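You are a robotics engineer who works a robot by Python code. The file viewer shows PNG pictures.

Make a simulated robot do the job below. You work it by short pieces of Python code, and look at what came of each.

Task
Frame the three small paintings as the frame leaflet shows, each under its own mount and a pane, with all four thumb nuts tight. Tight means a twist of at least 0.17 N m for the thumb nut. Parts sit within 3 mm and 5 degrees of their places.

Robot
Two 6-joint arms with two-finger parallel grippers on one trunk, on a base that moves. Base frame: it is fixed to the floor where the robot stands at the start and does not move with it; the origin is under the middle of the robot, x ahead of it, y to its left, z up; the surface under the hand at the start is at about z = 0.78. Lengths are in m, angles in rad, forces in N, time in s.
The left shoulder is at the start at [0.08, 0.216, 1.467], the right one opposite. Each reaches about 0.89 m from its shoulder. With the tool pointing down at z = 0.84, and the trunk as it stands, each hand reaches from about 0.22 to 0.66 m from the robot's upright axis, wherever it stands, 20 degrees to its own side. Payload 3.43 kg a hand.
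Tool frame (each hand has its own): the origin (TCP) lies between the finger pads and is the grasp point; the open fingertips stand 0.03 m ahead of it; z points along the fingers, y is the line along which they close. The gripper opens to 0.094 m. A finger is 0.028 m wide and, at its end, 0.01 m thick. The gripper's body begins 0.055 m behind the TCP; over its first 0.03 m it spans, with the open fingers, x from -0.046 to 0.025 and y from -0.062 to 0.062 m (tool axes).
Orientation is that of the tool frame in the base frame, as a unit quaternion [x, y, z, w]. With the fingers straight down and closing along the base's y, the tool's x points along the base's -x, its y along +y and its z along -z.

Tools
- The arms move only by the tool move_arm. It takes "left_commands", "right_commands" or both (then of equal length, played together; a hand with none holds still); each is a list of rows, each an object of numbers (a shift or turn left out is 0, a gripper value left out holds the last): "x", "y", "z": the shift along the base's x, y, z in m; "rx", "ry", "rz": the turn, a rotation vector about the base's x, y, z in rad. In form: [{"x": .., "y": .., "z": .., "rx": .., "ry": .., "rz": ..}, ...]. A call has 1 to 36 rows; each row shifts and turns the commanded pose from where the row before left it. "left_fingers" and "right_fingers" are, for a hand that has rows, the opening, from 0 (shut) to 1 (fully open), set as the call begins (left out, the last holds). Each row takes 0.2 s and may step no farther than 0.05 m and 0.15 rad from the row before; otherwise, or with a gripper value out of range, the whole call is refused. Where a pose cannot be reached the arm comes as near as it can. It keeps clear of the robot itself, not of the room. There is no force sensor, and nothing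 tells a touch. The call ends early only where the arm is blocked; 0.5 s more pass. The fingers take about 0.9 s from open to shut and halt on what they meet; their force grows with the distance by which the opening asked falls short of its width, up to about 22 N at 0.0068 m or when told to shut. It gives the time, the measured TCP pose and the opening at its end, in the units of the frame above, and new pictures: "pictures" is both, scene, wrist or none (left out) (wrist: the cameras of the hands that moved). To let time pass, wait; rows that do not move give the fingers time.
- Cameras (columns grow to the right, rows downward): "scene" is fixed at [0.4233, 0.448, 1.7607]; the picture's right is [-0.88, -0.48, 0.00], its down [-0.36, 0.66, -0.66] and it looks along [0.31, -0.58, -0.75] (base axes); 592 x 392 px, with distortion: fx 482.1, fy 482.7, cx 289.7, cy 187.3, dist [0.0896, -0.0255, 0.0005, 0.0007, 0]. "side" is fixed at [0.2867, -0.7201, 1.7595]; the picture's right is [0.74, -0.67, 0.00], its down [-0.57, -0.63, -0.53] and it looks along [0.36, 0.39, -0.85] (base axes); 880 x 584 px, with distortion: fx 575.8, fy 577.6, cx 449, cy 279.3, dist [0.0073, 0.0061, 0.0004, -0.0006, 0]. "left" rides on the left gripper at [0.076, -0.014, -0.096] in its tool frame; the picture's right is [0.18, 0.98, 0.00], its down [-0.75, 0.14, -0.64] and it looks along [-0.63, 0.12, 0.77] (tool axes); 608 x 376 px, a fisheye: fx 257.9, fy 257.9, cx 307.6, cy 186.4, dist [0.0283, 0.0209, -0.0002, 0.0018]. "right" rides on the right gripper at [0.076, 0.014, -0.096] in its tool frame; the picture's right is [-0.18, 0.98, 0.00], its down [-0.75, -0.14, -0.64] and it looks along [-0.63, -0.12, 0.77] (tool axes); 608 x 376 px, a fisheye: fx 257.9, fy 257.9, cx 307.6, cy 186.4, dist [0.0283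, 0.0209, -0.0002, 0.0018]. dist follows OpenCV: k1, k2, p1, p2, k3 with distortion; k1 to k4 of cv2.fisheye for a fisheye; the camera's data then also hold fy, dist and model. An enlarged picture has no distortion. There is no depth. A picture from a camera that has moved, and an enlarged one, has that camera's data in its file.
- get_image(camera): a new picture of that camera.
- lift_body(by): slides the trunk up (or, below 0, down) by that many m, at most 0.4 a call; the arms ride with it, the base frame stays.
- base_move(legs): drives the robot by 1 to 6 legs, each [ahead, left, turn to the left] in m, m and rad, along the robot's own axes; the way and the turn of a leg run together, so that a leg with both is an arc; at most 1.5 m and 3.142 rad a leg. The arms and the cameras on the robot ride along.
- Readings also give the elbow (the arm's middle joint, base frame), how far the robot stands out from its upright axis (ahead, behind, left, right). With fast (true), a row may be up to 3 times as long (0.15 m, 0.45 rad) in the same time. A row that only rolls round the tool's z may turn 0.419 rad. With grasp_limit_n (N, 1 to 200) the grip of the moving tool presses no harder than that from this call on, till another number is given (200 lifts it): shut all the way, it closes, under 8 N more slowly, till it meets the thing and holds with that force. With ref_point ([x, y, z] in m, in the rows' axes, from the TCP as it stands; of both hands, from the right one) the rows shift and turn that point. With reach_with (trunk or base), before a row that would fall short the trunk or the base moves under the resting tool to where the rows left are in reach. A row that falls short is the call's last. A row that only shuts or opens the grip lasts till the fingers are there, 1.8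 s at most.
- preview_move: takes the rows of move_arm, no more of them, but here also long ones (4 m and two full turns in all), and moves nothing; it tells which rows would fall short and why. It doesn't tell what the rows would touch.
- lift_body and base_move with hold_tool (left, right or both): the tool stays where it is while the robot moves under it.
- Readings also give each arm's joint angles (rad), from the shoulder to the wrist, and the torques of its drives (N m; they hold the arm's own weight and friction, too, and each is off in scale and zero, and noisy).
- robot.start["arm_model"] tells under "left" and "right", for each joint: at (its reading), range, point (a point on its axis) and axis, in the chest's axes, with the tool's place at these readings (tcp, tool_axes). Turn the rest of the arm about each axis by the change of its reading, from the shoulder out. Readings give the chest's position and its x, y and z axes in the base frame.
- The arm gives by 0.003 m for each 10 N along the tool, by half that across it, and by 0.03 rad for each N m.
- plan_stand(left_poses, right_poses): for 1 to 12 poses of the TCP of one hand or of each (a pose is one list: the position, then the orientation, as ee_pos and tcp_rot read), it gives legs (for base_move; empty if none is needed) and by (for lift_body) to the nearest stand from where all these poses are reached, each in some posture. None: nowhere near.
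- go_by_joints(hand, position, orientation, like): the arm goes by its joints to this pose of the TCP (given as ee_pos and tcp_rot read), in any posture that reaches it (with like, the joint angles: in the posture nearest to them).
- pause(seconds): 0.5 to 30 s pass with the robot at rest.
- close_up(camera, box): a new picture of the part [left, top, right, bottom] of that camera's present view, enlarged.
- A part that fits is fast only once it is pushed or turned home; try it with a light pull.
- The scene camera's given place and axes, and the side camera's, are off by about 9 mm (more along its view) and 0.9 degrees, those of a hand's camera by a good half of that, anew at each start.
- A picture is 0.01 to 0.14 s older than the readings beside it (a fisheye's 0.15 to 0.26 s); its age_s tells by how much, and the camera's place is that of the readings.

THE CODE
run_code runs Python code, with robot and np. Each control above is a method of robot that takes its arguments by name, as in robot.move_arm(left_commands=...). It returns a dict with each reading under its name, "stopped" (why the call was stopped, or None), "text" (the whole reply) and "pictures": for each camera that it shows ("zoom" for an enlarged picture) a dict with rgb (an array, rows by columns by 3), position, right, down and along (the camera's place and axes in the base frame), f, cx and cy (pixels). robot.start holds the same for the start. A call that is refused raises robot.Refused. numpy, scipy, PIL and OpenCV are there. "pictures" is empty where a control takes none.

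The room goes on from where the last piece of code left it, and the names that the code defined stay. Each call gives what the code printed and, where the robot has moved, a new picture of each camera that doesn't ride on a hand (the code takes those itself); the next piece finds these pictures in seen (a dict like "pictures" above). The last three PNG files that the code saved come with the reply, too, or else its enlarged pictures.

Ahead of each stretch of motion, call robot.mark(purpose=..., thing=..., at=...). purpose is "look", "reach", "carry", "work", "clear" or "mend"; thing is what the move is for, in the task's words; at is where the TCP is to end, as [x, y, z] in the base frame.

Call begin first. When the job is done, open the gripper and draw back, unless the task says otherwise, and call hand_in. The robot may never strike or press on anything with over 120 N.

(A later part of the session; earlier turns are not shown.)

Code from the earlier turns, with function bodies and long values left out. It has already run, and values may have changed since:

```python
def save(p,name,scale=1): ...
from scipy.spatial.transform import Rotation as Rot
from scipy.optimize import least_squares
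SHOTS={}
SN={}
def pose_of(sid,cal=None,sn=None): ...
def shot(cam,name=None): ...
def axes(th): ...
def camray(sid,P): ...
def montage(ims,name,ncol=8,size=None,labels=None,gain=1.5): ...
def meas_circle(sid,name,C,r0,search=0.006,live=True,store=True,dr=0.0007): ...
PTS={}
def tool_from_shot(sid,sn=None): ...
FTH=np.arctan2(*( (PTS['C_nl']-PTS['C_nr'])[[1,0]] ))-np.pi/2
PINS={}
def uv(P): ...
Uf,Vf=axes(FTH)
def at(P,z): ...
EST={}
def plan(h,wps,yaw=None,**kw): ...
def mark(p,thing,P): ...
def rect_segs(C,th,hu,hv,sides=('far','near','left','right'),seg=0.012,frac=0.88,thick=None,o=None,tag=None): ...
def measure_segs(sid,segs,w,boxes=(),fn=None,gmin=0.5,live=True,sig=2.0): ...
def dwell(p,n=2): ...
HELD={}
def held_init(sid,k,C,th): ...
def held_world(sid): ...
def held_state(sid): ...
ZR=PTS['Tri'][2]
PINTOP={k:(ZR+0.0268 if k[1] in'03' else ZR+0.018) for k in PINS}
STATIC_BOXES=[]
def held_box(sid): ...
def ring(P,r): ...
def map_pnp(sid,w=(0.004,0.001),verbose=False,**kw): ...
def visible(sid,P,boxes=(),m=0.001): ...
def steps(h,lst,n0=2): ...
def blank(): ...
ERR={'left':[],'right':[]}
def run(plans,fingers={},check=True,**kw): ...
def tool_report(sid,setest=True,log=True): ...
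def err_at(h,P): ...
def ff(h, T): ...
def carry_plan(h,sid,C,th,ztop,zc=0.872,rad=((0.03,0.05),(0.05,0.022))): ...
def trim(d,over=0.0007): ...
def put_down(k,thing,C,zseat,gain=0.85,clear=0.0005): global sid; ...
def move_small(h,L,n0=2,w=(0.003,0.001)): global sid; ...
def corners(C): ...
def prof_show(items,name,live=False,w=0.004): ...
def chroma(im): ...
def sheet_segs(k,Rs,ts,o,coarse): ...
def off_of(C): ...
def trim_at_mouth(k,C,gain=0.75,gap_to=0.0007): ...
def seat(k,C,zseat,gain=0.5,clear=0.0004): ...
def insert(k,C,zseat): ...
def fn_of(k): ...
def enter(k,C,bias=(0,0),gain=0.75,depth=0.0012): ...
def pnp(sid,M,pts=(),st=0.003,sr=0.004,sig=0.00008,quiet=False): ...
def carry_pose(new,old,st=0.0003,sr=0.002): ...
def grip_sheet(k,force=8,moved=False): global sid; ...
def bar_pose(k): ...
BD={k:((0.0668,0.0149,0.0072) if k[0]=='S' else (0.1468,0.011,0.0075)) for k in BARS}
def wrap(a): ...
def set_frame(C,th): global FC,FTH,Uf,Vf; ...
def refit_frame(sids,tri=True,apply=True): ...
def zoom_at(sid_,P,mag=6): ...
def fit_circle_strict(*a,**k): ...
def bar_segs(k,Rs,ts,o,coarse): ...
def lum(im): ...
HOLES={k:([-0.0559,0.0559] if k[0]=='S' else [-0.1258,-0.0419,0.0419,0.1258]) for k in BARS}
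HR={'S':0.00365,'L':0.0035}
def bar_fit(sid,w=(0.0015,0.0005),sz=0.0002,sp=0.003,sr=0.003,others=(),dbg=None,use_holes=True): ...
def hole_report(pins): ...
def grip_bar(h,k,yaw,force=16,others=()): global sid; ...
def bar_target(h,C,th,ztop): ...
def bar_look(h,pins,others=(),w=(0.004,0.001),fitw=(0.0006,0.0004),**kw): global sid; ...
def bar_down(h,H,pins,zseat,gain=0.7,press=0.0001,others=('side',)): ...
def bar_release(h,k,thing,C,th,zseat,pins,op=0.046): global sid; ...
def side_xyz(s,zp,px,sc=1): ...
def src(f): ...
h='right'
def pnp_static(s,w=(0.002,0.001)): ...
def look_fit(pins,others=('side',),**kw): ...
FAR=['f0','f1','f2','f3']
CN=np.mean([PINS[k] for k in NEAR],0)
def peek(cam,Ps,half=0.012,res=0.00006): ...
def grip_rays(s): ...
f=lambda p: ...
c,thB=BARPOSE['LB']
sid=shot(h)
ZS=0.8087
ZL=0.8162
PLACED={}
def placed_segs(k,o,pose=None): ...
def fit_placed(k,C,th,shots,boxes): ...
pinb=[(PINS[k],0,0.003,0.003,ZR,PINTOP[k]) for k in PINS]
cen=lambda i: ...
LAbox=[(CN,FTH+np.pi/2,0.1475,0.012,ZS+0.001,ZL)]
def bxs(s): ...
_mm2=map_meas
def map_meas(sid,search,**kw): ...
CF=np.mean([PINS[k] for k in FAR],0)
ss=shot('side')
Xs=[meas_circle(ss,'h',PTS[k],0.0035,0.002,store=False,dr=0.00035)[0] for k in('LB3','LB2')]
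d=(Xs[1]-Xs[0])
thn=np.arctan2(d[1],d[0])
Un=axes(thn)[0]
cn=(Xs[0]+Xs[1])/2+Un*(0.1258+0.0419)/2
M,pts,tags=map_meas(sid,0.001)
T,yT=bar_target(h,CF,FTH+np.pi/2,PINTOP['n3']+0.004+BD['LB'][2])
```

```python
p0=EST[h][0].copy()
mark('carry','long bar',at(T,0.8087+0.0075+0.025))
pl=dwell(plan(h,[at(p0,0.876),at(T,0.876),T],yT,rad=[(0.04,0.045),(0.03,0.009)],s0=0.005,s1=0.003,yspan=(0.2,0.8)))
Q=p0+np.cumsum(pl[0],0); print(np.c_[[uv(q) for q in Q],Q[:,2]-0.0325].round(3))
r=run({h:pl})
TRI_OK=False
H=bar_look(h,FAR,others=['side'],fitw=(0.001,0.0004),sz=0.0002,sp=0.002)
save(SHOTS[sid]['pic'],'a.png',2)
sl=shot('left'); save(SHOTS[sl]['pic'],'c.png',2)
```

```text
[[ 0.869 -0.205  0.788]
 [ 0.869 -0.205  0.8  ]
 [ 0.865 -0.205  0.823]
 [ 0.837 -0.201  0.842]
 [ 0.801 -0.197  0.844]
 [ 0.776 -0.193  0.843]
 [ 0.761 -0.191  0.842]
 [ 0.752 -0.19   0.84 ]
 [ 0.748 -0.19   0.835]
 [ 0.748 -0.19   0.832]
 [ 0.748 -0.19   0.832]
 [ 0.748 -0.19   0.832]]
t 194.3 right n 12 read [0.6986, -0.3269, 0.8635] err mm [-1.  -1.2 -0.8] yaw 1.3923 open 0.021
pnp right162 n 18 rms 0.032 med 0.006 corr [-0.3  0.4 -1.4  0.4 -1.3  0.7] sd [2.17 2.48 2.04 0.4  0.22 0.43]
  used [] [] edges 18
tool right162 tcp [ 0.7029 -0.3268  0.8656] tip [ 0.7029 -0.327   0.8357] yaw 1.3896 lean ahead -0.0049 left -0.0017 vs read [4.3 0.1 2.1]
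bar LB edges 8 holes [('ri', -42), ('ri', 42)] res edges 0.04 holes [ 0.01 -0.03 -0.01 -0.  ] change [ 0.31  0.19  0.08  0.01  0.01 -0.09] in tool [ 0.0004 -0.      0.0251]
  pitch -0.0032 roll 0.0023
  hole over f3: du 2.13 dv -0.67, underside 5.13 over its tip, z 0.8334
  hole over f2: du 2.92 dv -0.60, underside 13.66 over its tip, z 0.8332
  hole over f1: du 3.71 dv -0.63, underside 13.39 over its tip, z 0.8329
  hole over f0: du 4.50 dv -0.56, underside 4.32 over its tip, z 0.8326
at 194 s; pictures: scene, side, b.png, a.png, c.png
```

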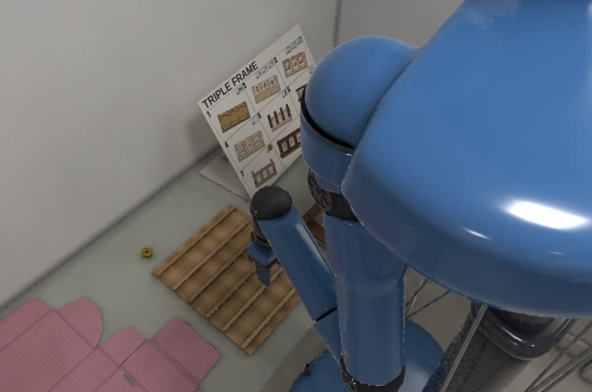

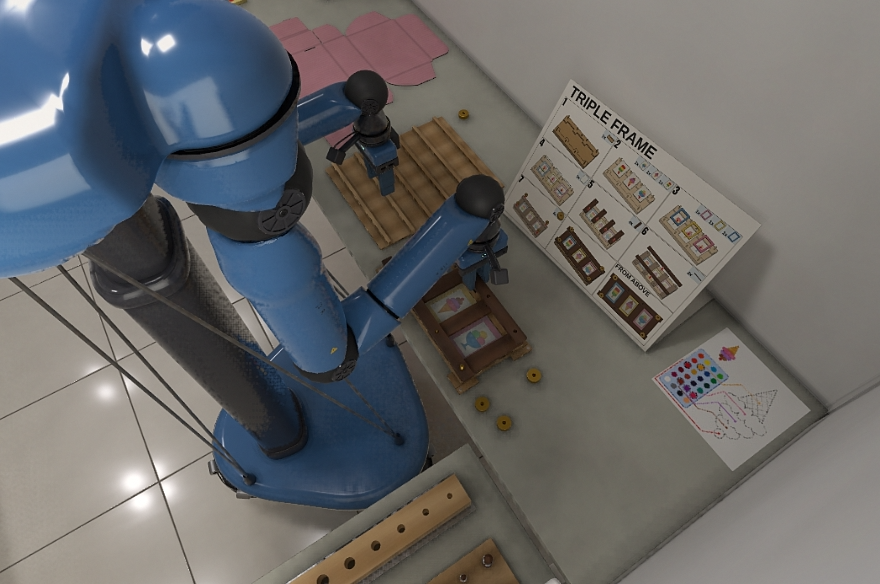

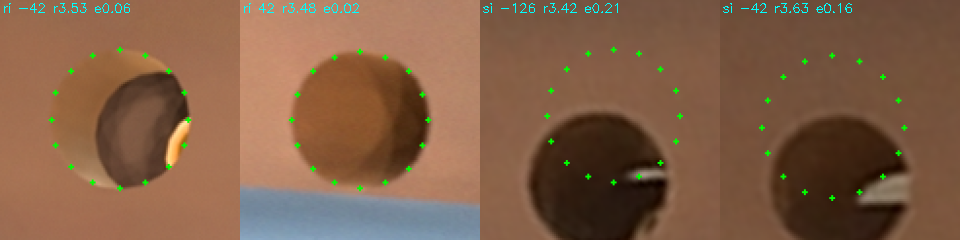

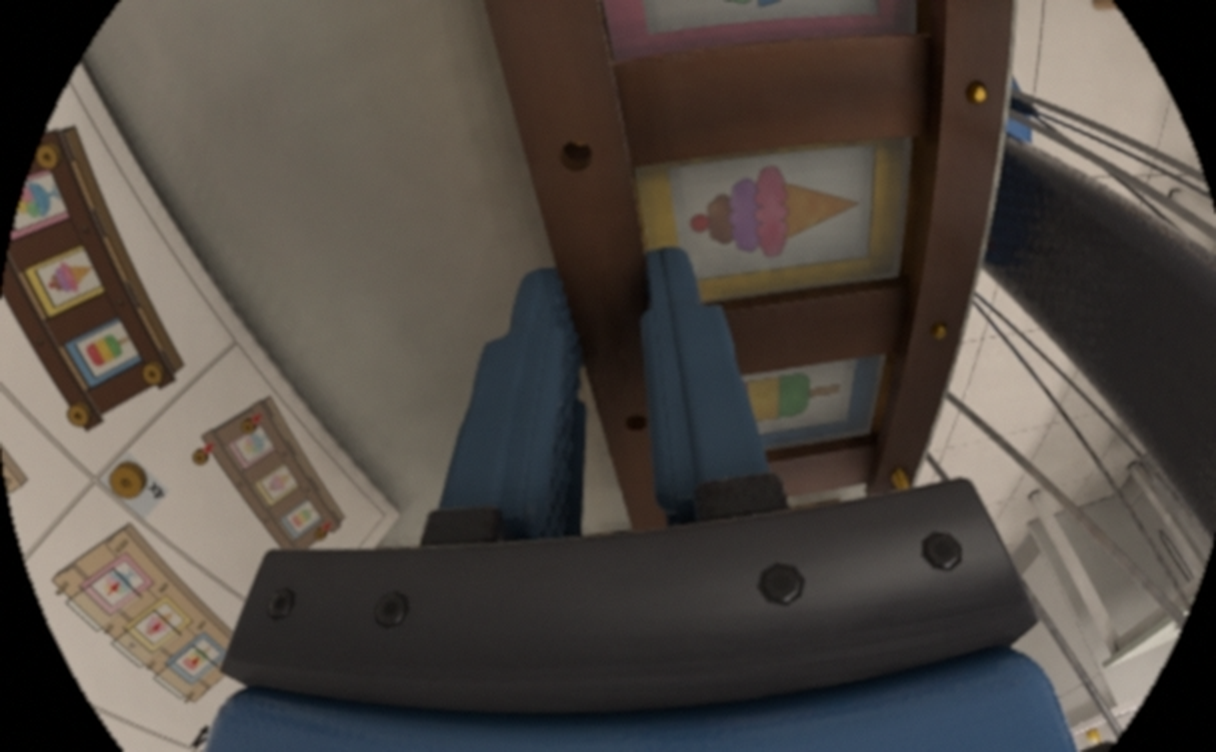

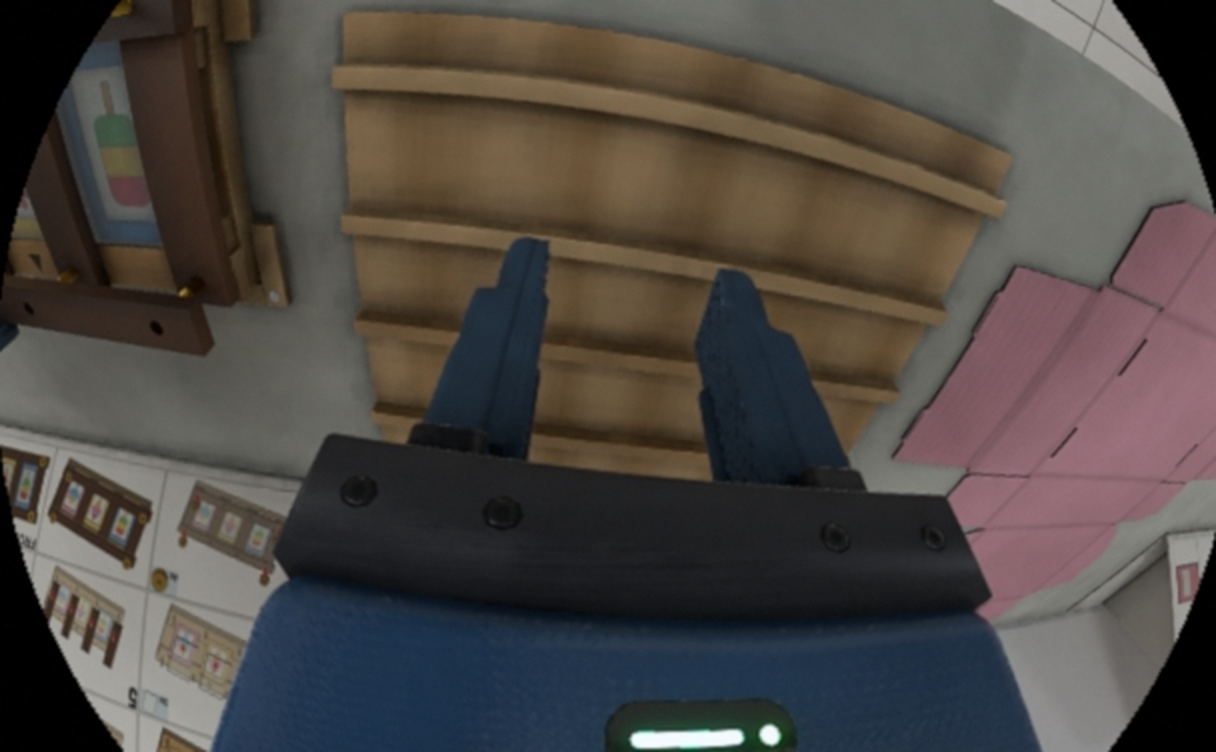

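```python
ss=shot('side'); dbg=[]
SN.pop(sid,None)
for s in(ss,sid):
    for k in('n1','n2','n3','n0'):
        P=at(PINS[k],PINTOP[k])
        if not visible(s,P).all(): continue
        r0=0.0016 if k[1] in'12' else 0.002
        X,r_,e_,v=meas_circle(s,'t',P,r0,0.003,store=False,dr=0.0004); dbg.append((v,'%s %s r%.2f e%.2f'%(s[:2],k,r_*1e3,e_*1e3))); print(s,k,np.round([(X-P)@Uf*1e3,(X-P)@Vf*1e3],2),r_,e_)
montage([d[0] for d in dbg],'b.png',4,(300,300),[d[1] for d in dbg],gain=1.5)
for k in('f3','f2'):
    P=at(PINS[k],0.8405); X,r_,e_,v=meas_circle(ss,'h',P,0.0035,0.003,store=False,dr=0.00035); print('side hole',k,np.round([(X-P)@Uf*1e3,(X-P)@Vf*1e3],2),r_,e_)
```

```text
side165 n1 [ 0.45 -3.21] 0.0015660090447046958 0.00013579163360184055
side165 n2 [-0.07 -0.12] 0.0018766665432811648 4.829727257914058e-05
side165 n3 [0.31 0.07] 0.0021417040406647224 7.508834292434248e-05
side165 n0 [-1.58  2.4 ] 0.002439572081496822 0.0001542529876539957
right162 n1 [2.72 0.79] 0.0018222737352461189 2.9889416341458743e-05
right162 n2 [2.83 0.43] 0.001588900763130352 8.697714141269071e-05
side hole f3 [-0.9  -0.34] 0.0034861437988400355 2.394682261565464e-05
side hole f2 [-0.32 -0.44] 0.003485764604843826 3.876504548581466e-05
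at 194 s; pictures: b.png
```

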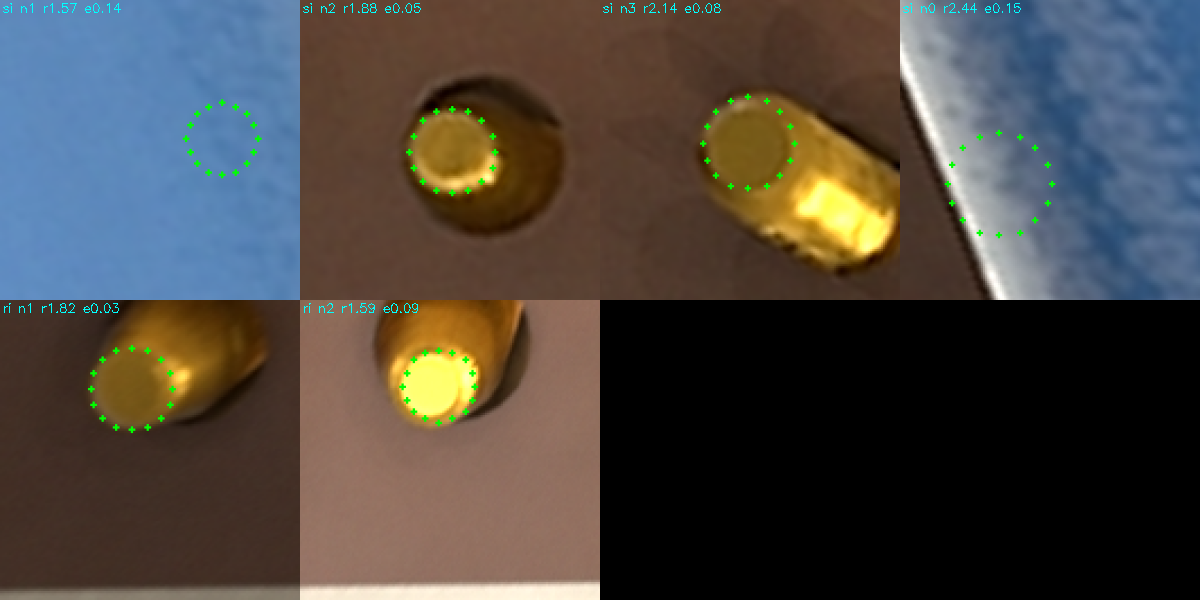

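```python
print(tool_from_shot(sid,{})[1], SHOTS[sid]['tcp'], tool_from_shot('right157',{})[1], SHOTS['right157']['tcp'], tool_from_shot('right154',{})[1], SHOTS['right154']['tcp'])
_mm3=map_meas
TOPSET=set(['n1','n2'])
def map_meas(sid,search,**kw):
    M,pts,tags=_mm3(sid,search,**kw); o=pose_of(sid)[1]
    if search>0.001: M=[m for m in M if 'pin' in m or not PLACED or m.get('w')!=0.4]
    bx=held_box(sid)+STATIC_BOXES
    for k in sorted(TOPSET):
        P=at(PINS[k],PINTOP[k]); r0=0.0018 if k[1] in'12' else 0.0021
        if np.linalg.norm(P-o)>0.27 or not visible(sid,ring(P,0.0025),bx,m=0.0003).all(): continue
        X,r_,e_,v=meas_circle(sid,'t',P,r0,search,store=False,dr=0.0003)
        if e_<0.0001 and abs(r_-r0)<0.0003: pts.append((P,camray(sid,X))); tags.append('T'+k)
    return M,pts,tags
SN.pop(sid,None); ERR[h].pop()
M=map_pnp(sid,w=(0.004,0.001,0.001),verbose=True); tool_report(sid)
H=look_fit(FAR,sp=0.002,sz=0.0002,fitw=(0.001,0.0004))
```

```text
[ 0.7025 -0.3255  0.865 ] [ 0.6986 -0.3269  0.8635] [ 0.8165 -0.3644  0.8139] [ 0.8139 -0.3651  0.8129] [ 0.5913 -0.3079  0.8398] [ 0.5896 -0.3083  0.8397]
pnp right162 n 19 rms 0.088 med 0.080 corr [ 0.9 -3.3 -5.3 -3.4 -0.4 -0.2] sd [2.37 4.02 2.13 0.36 0.24 0.46]
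pnp right162 n 19 rms 0.127 med 0.029 corr [ 0.5 -1.8 -0.5 -2.2 -0.7  0.5] sd [2.35 2.73 1.98 0.38 0.2  0.44]
  used [] ['Tn1'] edges 17
[-0.13  0.    0.01  0.02  0.02  0.03 -0.07 -0.04 -0.03 -0.   -0.    0.02  0.04  0.06  0.08  0.09  0.09  0.52  0.01  0.  ]
tool right162 tcp [ 0.7003 -0.3262  0.8654] tip [ 0.7003 -0.3264  0.8355] yaw 1.3905 lean ahead -0.0038 left -0.0037 vs read [1.7 0.7 1.9]
bar LB edges 17 holes [('ri', -42), ('ri', 42), ('si', -126), ('si', -42)] res edges 0.17 holes [-0.07 -0.27  0.01 -0.    0.09 -0.02 -0.    0.26] change [ 0.1  -1.12 -2.69  0.13  0.1  -0.19] in tool [0.0002 0.     0.0253]
  pitch -0.0009 roll 0.0004
  hole over f3: du -0.84 dv -0.37, underside 4.45 over its tip, z 0.8328
  hole over f2: du 0.10 dv -0.30, underside 13.18 over its tip, z 0.8327
  hole over f1: du 1.04 dv -0.33, underside 13.10 over its tip, z 0.8326
  hole over f0: du 1.98 dv -0.26, underside 4.22 over its tip, z 0.8325
at 194 s; pictures: b.png
```

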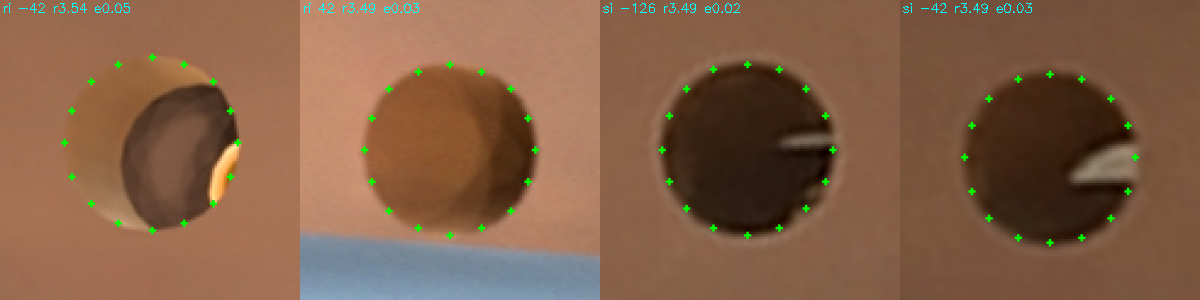

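```python
LAp=PLACED.pop('LA')
sl=shot('left'); carry_pose(sl,'left119',0.0005,0.002); map_pnp(sl,w=(0.002,0.001),verbose=True); tool_report(sl,setest=False,log=False)
def joint_bar(sid,others,pins,quiet=False):
    # bar rigid in the tool; the other cameras' views of its holes help to fix the tool's pose
    k=HELD['k']; obs=[]
    for it,ww in enumerate((0.003,0.001)):
        M,pts,tags=map_meas(sid,ww); Rs,ts=held_world(sid); obs=[]; dbg=[]
        for s in others:
            o=pose_of(s)[1]
            for a in HOLES[k]:
                if (s.startswith('side') and a>0) or (s.startswith('left') and a<0): continue
                P=ts+Rs@np.array([a,0,0])
                if not visible(s,ring(P,0.004),m=0.0003).all(): continue
                X,r_,e_,v=meas_circle(s,'h',P,HR[k[0]],ww,store=False,dr=0.00035); dbg.append((v,'%s %.0f r%.2f e%.2f'%(s[:2],a*1e3,r_*1e3,e_*1e3)))
                if e_<0.0001 and abs(r_-HR[k[0]])<0.0003: obs.append((s,a,o,(X-o)/np.linalg.norm(X-o)))
        def f(x):
            R,o=pose_of(sid,None,{sid:x}); r=[]
            for m in M:
                d=R@m['ray']
                if 'pin' in m:
                    dd=d[:2]/np.linalg.norm(d[:2]); q=(m['P']-o)[:2]; r.append((dd[0]*q[1]-dd[1]*q[0])/8e-5); continue
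                X=o+d*(m['P'][2]-o[2])/d[2]; r.append((X-m['P'])@m['n']/8e-5*m.get('w',1)*abs(d[2]))
            for P,ry in pts:
                d=R@ry; X=o+d*(P[2]-o[2])/d[2]; r+=list((X-P)[:2]/1e-4*abs(d[2]))
            Rt,tt=tool_from_shot(sid,{sid:x})
            for s,a,oo,d in obs:
                P=tt+Rt@(HELD['t']+HELD['R']@np.array([a,0,0])); e1=np.cross(d,[0,0,1.]); e1/=np.linalg.norm(e1); e2=np.cross(d,e1)
                r+=[(P-oo)@e1/0.7e-4,(P-oo)@e2/(1e-4 if s.startswith('side') else 3e-4)]
            return np.r_[r,x[:3]/0.0025,x[3:]/0.003]
        s_=least_squares(f,SN.get(sid,np.zeros(6)),loss='soft_l1',x_scale=0.001); SN[sid]=s_.x
    print('joint',tags,[(o[0][:2],round(o[1]*1e3)) for o in obs],np.round(s_.fun[:-6]*0.1,2),np.round(s_.x*1e3,1))
    montage([d[0] for d in dbg],'b.png',10,(300,300),[d[1] for d in dbg],gain=2)
    tool_report(sid,log=False); ts,yw,p,r=held_state(sid); print('  pitch %.4f roll %.4f'%(p,r)); return hole_report(pins)
def regrip_fit(sid): bar_fit(sid,w=(0.0006,0.0004),sz=0.00003,sp=0.0003,sr=0.0005)
# back to the grip-time pose of the bar in the tool
held_init('right159','LB',cn,thn); regrip_fit(sid)
H=joint_bar(sid,[ss,sl],FAR)
```

```text
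pnp left167 n 4 rms 0.071 med 0.006 corr [-0.2  1.   6.1 -0.5  0.9  0.2] sd [1.91 2.01 2.26 0.6  0.46 0.5 ]
  used ['f0', 'f1'] ['C_fl'] edges 0
[-0.13  0.09  0.01 -0.    0.  ]
tool left167 tcp [ 0.716  -0.024   0.8683] tip [ 0.716  -0.024   0.8384] yaw -0.1683 lean ahead -0.0011 left -0.0009 vs read [-1.3  1.6  0.1]
bar LB edges 6 holes [('ri', -42), ('ri', 42)] res edges 0.03 holes [ 0.03 -0.02 -0.03 -0.01] change [ 0.01  0.04  0.48 -0.04  0.03 -0.01] in tool [ 0.0004 -0.      0.025 ]
joint ['Tn1', 'Tn2'] [('si', -126), ('si', -42), ('le', 126)] [-0.1   0.06  0.07  0.07  0.07  0.08 -0.09 -0.07 -0.06 -0.04  0.03  0.14 -0.01 -0.24 -0.01  0.02  0.   -0.02  0.01 -0.06] [-0.3  1.1 -0.7 -2.6 -0.4  0.1]
tool right162 tcp [ 0.6999 -0.3259  0.8651] tip [ 0.6999 -0.3261  0.8351] yaw 1.3903 lean ahead -0.0051 left -0.0010 vs read [1.3 1.  1.6]
  pitch -0.0033 roll 0.0029
  hole over f3: du -0.93 dv -0.39, underside 4.68 over its tip, z 0.8330
  hole over f2: du -0.22 dv -0.31, underside 13.20 over its tip, z 0.8327
  hole over f1: du 0.48 dv -0.34, underside 12.92 over its tip, z 0.8324
  hole over f0: du 1.18 dv -0.27, underside 3.84 over its tip, z 0.8322
at 194 s; pictures: b.png
```

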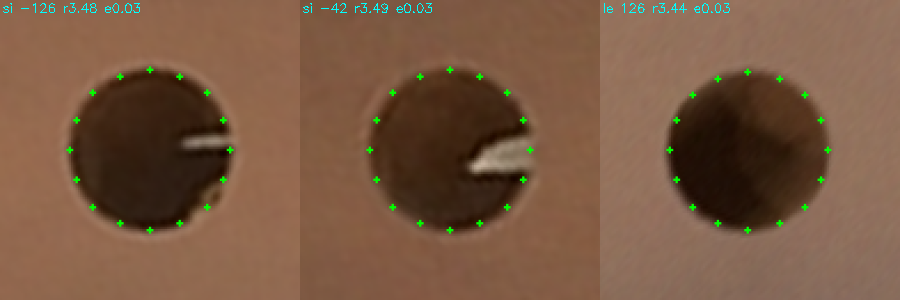

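```python
def step_bar(L,pins,n0=2):
    global sid
    t0=EST[h][0].copy(); y0=EST[h][1]; L=[list(l[0]*1e-3*Uf+l[1]*1e-3*Vf+np.array([0,0,l[2]*1e-3]))+[l[3] if len(l)>3 else 0] for l in L]
    r=run({h:steps(h,L,n0)}); cmd=np.sum(L,0); print(r[h+'_joint angles'],r[h+'_joint torques'])
    sid=shot(h); ss=shot('side'); sl=shot('left'); carry_pose(sl,'left167',0.0003,0.001); map_pnp(sl,w=(0.001,))
    H=joint_bar(sid,[ss,sl],pins); got=EST[h][0]-t0
    print('cmd',np.round(1e3*np.array([cmd[:3]@Uf,cmd[:3]@Vf,cmd[2]]),2),'%.4f'%cmd[3],'got',np.round(1e3*np.array([got@Uf,got@Vf,got[2]]),2),'%.4f'%(EST[h][1]-y0))
    return H
H=step_bar([[-0.1,0.3,-1.5,0.0084],[0,0,-1.0]],FAR)
```

```text
t 195.2 right n 4 read [0.6998, -0.3274, 0.8619] err mm [-0.  -1.6 -0.7] yaw 1.3995 open 0.021
[-0.353, -0.103, 0.0, 2.03, -0.003, -1.927, -1.389] [1.01, 7.68, -1.17, 7.25, -0.15, -0.08, 0.06]
pnp left170 n 4 rms 0.279 med 0.012 corr [-0.1  1.1  7.4 -0.7  0.8 -0. ] sd [0.93 1.   1.53 0.25 0.26 0.28]
  used ['f0', 'f1'] ['C_fl'] edges 0
joint ['Tn1'] [('si', -126), ('si', -42), ('le', 126)] [-0.1   0.09  0.05  0.05  0.05  0.04 -0.09 -0.07 -0.06 -0.05  0.06  0.08 -0.    0.04  0.02 -0.06  0.04 -0.09] [ 0.1  1.7  0.2 -2.1  0.3  0.4]
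tool right168 tcp [ 0.7    -0.326   0.8624] tip [ 0.7    -0.3261  0.8324] yaw 1.3997 lean ahead -0.0038 left 0.0004 vs read [0.2 1.4 0.5]
  pitch -0.0021 roll 0.0043
  hole over f3: du 0.38 dv -0.42, underside 1.78 over its tip, z 0.8301
  hole over f2: du 0.30 dv -0.35, underside 10.41 over its tip, z 0.8299
  hole over f1: du 0.22 dv -0.37, underside 10.23 over its tip, z 0.8298
  hole over f0: du 0.14 dv -0.30, underside 1.26 over its tip, z 0.8296
cmd [-0.1  0.3 -2.5] 0.0084 got [ 0.13 -0.04 -2.74] 0.0093
at 195 s; pictures: scene, side, b.png
```

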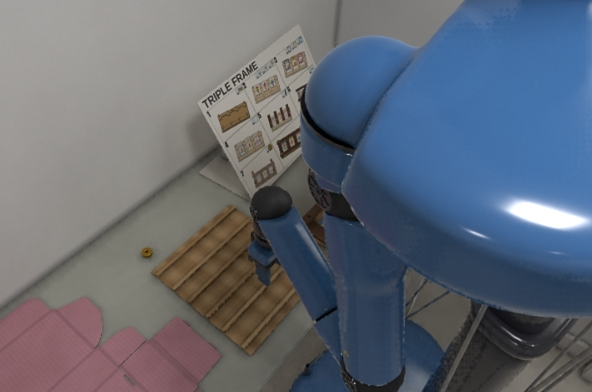

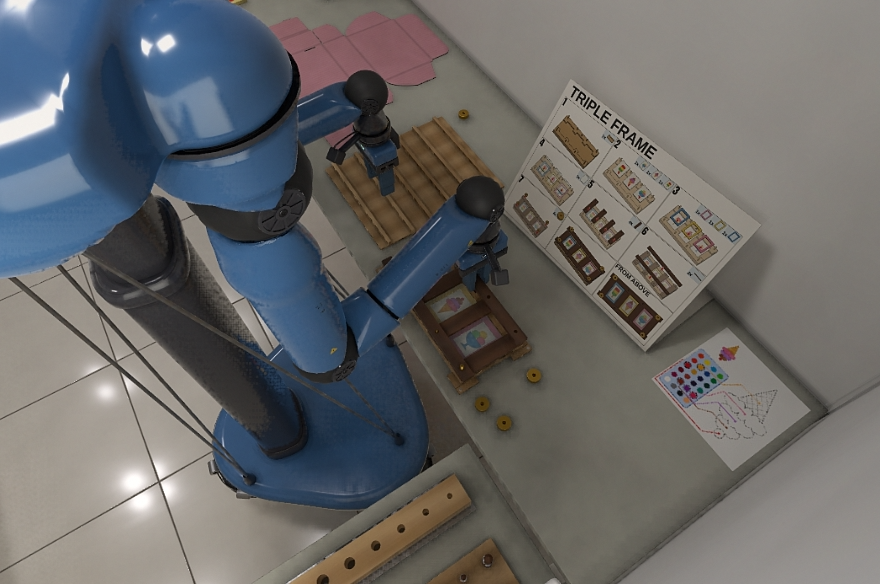

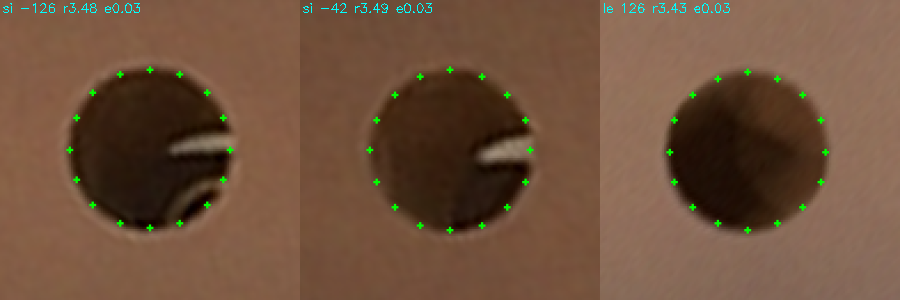

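```python
g0=grip_rays(sid)
H=step_bar([[-0.2,0.3,-1.4],[0,0,-2.1]],FAR)
print(np.round((grip_rays(sid)-g0)*1e3,2).tolist())
```

```text
t 196.1 right n 4 read [0.7002, -0.3255, 0.8575] err mm [ 0.4  0.3 -1.4] yaw 1.3995 open 0.021
[-0.354, -0.106, 0.0, 2.023, -0.003, -1.916, -1.388] [0.96, 7.72, -1.13, 7.45, -0.16, -0.12, 0.05]
pnp left173 n 4 rms 0.226 med 0.012 corr [-0.4  0.8  4.8 -0.5  1.2  0.3] sd [0.92 0.99 1.5  0.25 0.26 0.27]
  used ['f0', 'f1'] ['C_fl'] edges 0
joint ['Tn1', 'Tn2'] [('si', -126), ('si', -42), ('le', 126)] [-0.08  0.12  0.08  0.09  0.08  0.08 -0.07 -0.07 -0.06 -0.06 -0.03  0.14 -0.   -0.3   0.03  0.05 -0.01 -0.01 -0.02 -0.02] [-2.6 -0.6 -0.  -1.3  0.2  0.5]
tool right171 tcp [ 0.6995 -0.3251  0.8589] tip [ 0.6995 -0.3252  0.8289] yaw 1.3997 lean ahead -0.0054 left 0.0003 vs read [-0.7  0.4  1.4]
  pitch -0.0037 roll 0.0042
  hole over f3: du -0.26 dv 0.39, underside -1.53 over its tip, z 0.8268
  hole over f2: du -0.34 dv 0.46, underside 6.96 over its tip, z 0.8265
  hole over f1: du -0.43 dv 0.44, underside 6.66 over its tip, z 0.8262
  hole over f0: du -0.51 dv 0.52, underside -2.45 over its tip, z 0.8259
cmd [-0.2  0.3 -3.5] 0.0000 got [-0.64  0.82 -3.51] 0.0000
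[[-0.37, -0.07, -0.06], [0.04, -0.01, -0.0]]
at 196 s; pictures: scene, side, b.png
```

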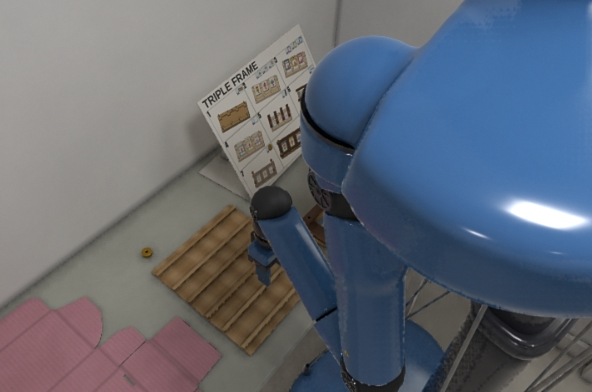

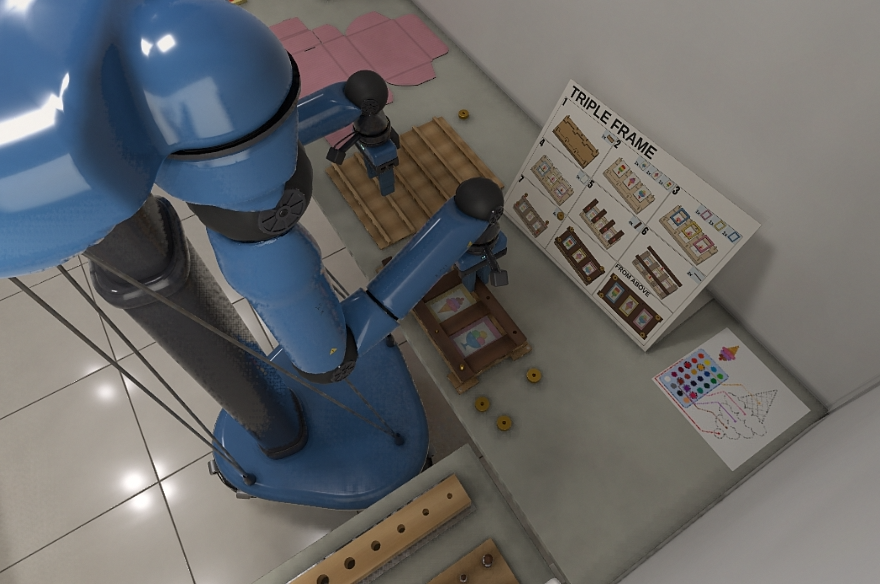

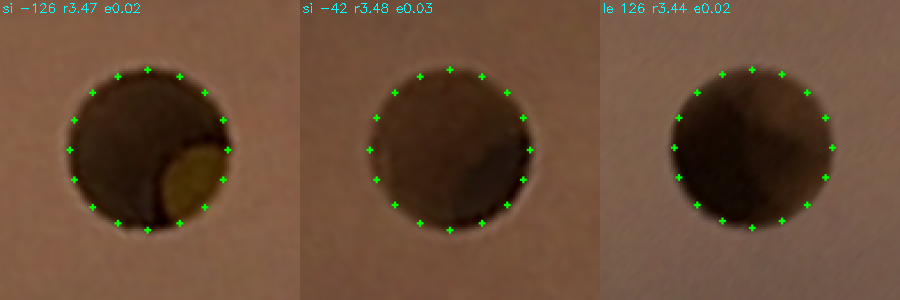

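```python
L=[[0.15,-0.2,-2.5],[0,0,-3.0],[0,0,-2.5],[0,0,-3.0],[0,0,-4],[0,0,-2.3]]
r=run({h:steps(h,[list(l[0]*1e-3*Uf+l[1]*1e-3*Vf+np.array([0,0,l[2]*1e-3])) for l in L],2)}); print(r[h+'_joint torques'])
sid=shot(h); map_pnp(sid,w=(0.004,0.001)); tool_report(sid,log=False); H=hole_report(FAR)
save(SHOTS[sid]['pic'],'a.png',2)
Rs,ts=held_world(sid)
montage(peek('left',[ts+Rs@np.array([0.1258,0,0]),ts+Rs@np.array([0.0419,0,0])],0.02,0.0001)+peek('side',[ts+Rs@np.array([-0.0419,0,0]),ts+Rs@np.array([-0.1258,0,0])],0.02,0.0001),'c.png',gain=2)
```

```text
t 197.8 right n 8 read [0.6991, -0.3261, 0.8405] err mm [-0.5 -0.7 -1.1] yaw 1.3995 open 0.021
[0.92, 6.87, -1.14, 6.16, -0.11, 0.0, 0.06]
pnp right174 n 12 rms 0.044 med 0.017 corr [ 0.8 -1.   0.4 -1.1 -0.3  2.2] sd [2.64 2.35 2.13 0.32 0.2  0.42]
  used [] ['Tn1'] edges 10
tool right174 tcp [ 0.7002 -0.3253  0.8426] tip [ 0.7003 -0.3254  0.8126] yaw 1.4001 lean ahead -0.0012 left -0.0031 vs read [1.1 0.8 2.1]
  hole over f3: du 0.60 dv 0.40, underside -18.36 over its tip, z 0.8100
  hole over f2: du 0.48 dv 0.48, underside -9.51 over its tip, z 0.8100
  hole over f1: du 0.36 dv 0.45, underside -9.45 over its tip, z 0.8101
  hole over f0: du 0.24 dv 0.53, underside -18.20 over its tip, z 0.8101
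at 198 s; pictures: scene, side, a.png, c.png
```

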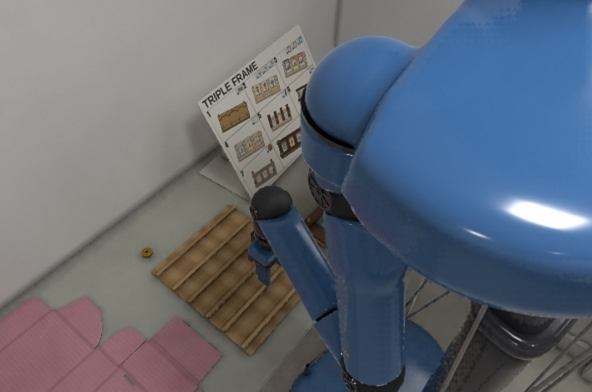

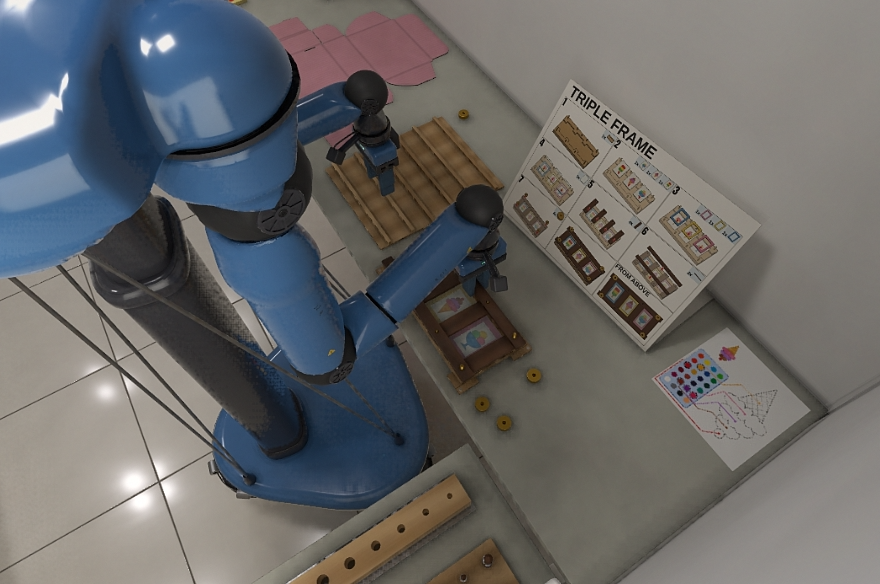

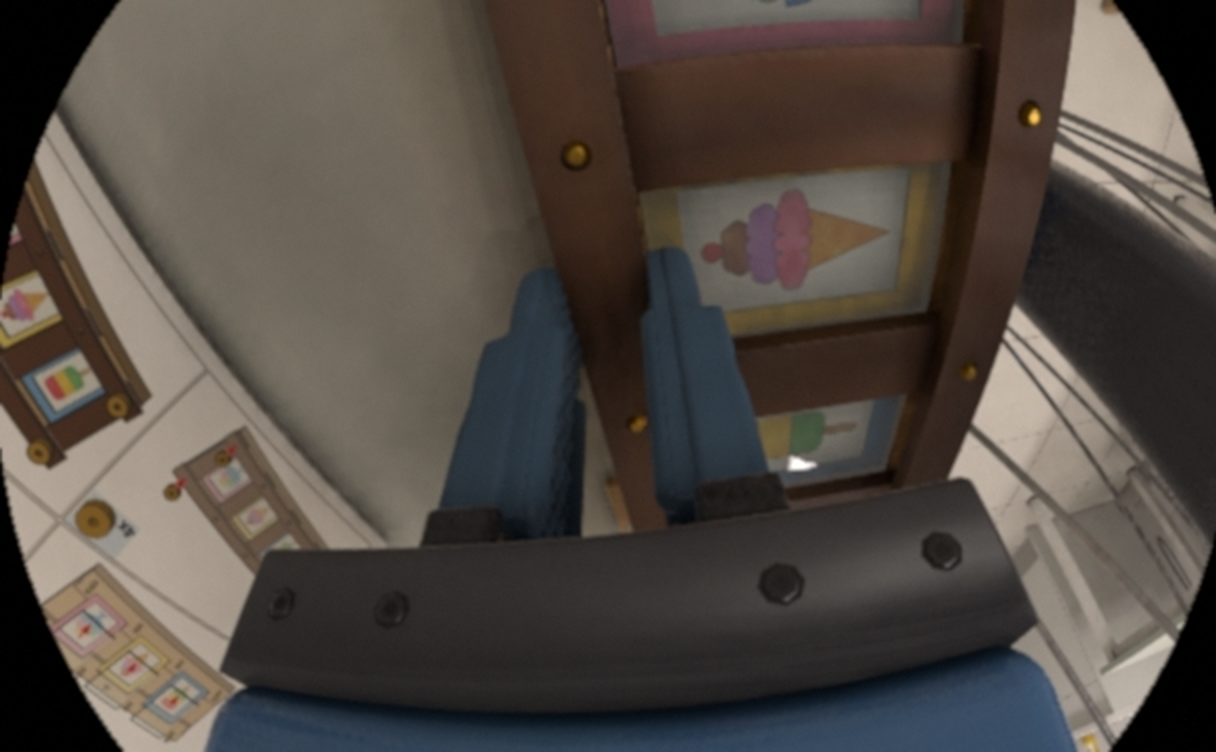

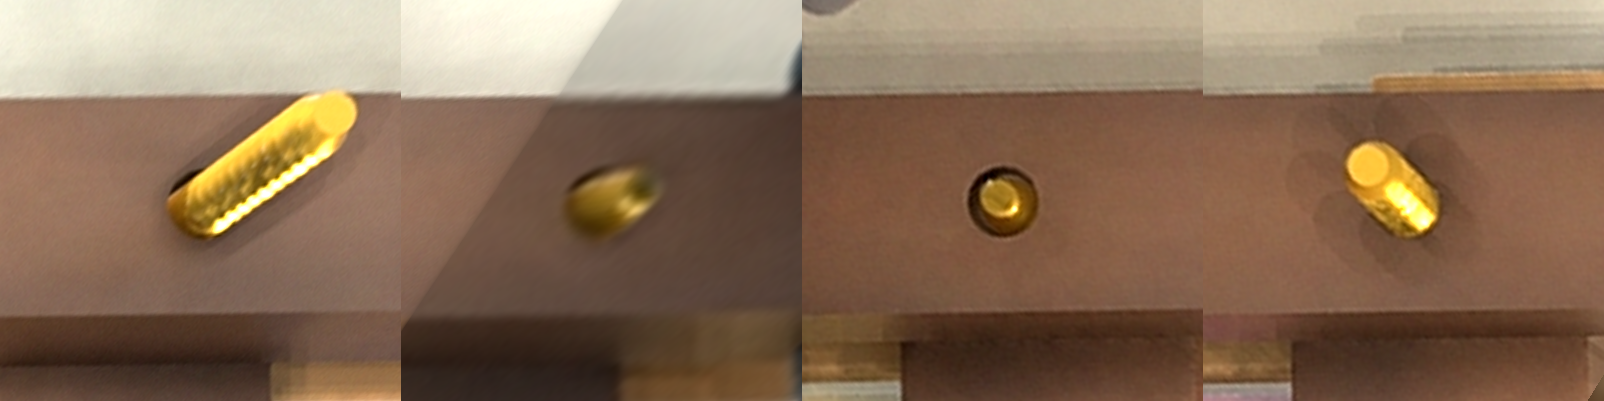

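```python
bar_release(h,'LB','long bar',CF,FTH+np.pi/2,0.8087,FAR,op=0.042)
z=robot.close_up(camera='right',box=[0,190,190,307]); save(z['pictures']['zoom'],'a.png',2)
z=robot.close_up(camera='side',box=[490,160,590,260]); save(z['pictures']['zoom'],'b.png',1)
z=robot.close_up(camera='side',box=[400,270,560,440]); save(z['pictures']['zoom'],'c.png',2)
```

```text
t 198.6 right n 1 read [0.7007, -0.326, 0.8394] err mm [ 0.4 -0.6 -3.2] yaw 1.3995 open 0.0418
pnp right177 n 10 rms 0.045 med 0.013 corr [-0.7 -5.4  1.1 -0.7 -0.3  1.5] sd [2.94 3.97 2.35 0.32 0.22 0.58]
  used [] ['Tn1'] edges 8
tool right177 tcp [ 0.7003 -0.3254  0.8414] tip [ 0.7005 -0.3254  0.8114] yaw 1.4003 lean ahead -0.0011 left -0.0063 vs read [-0.4  0.6  2. ]
at 199 s; pictures: scene, side, a.png, b.png, c.png
```

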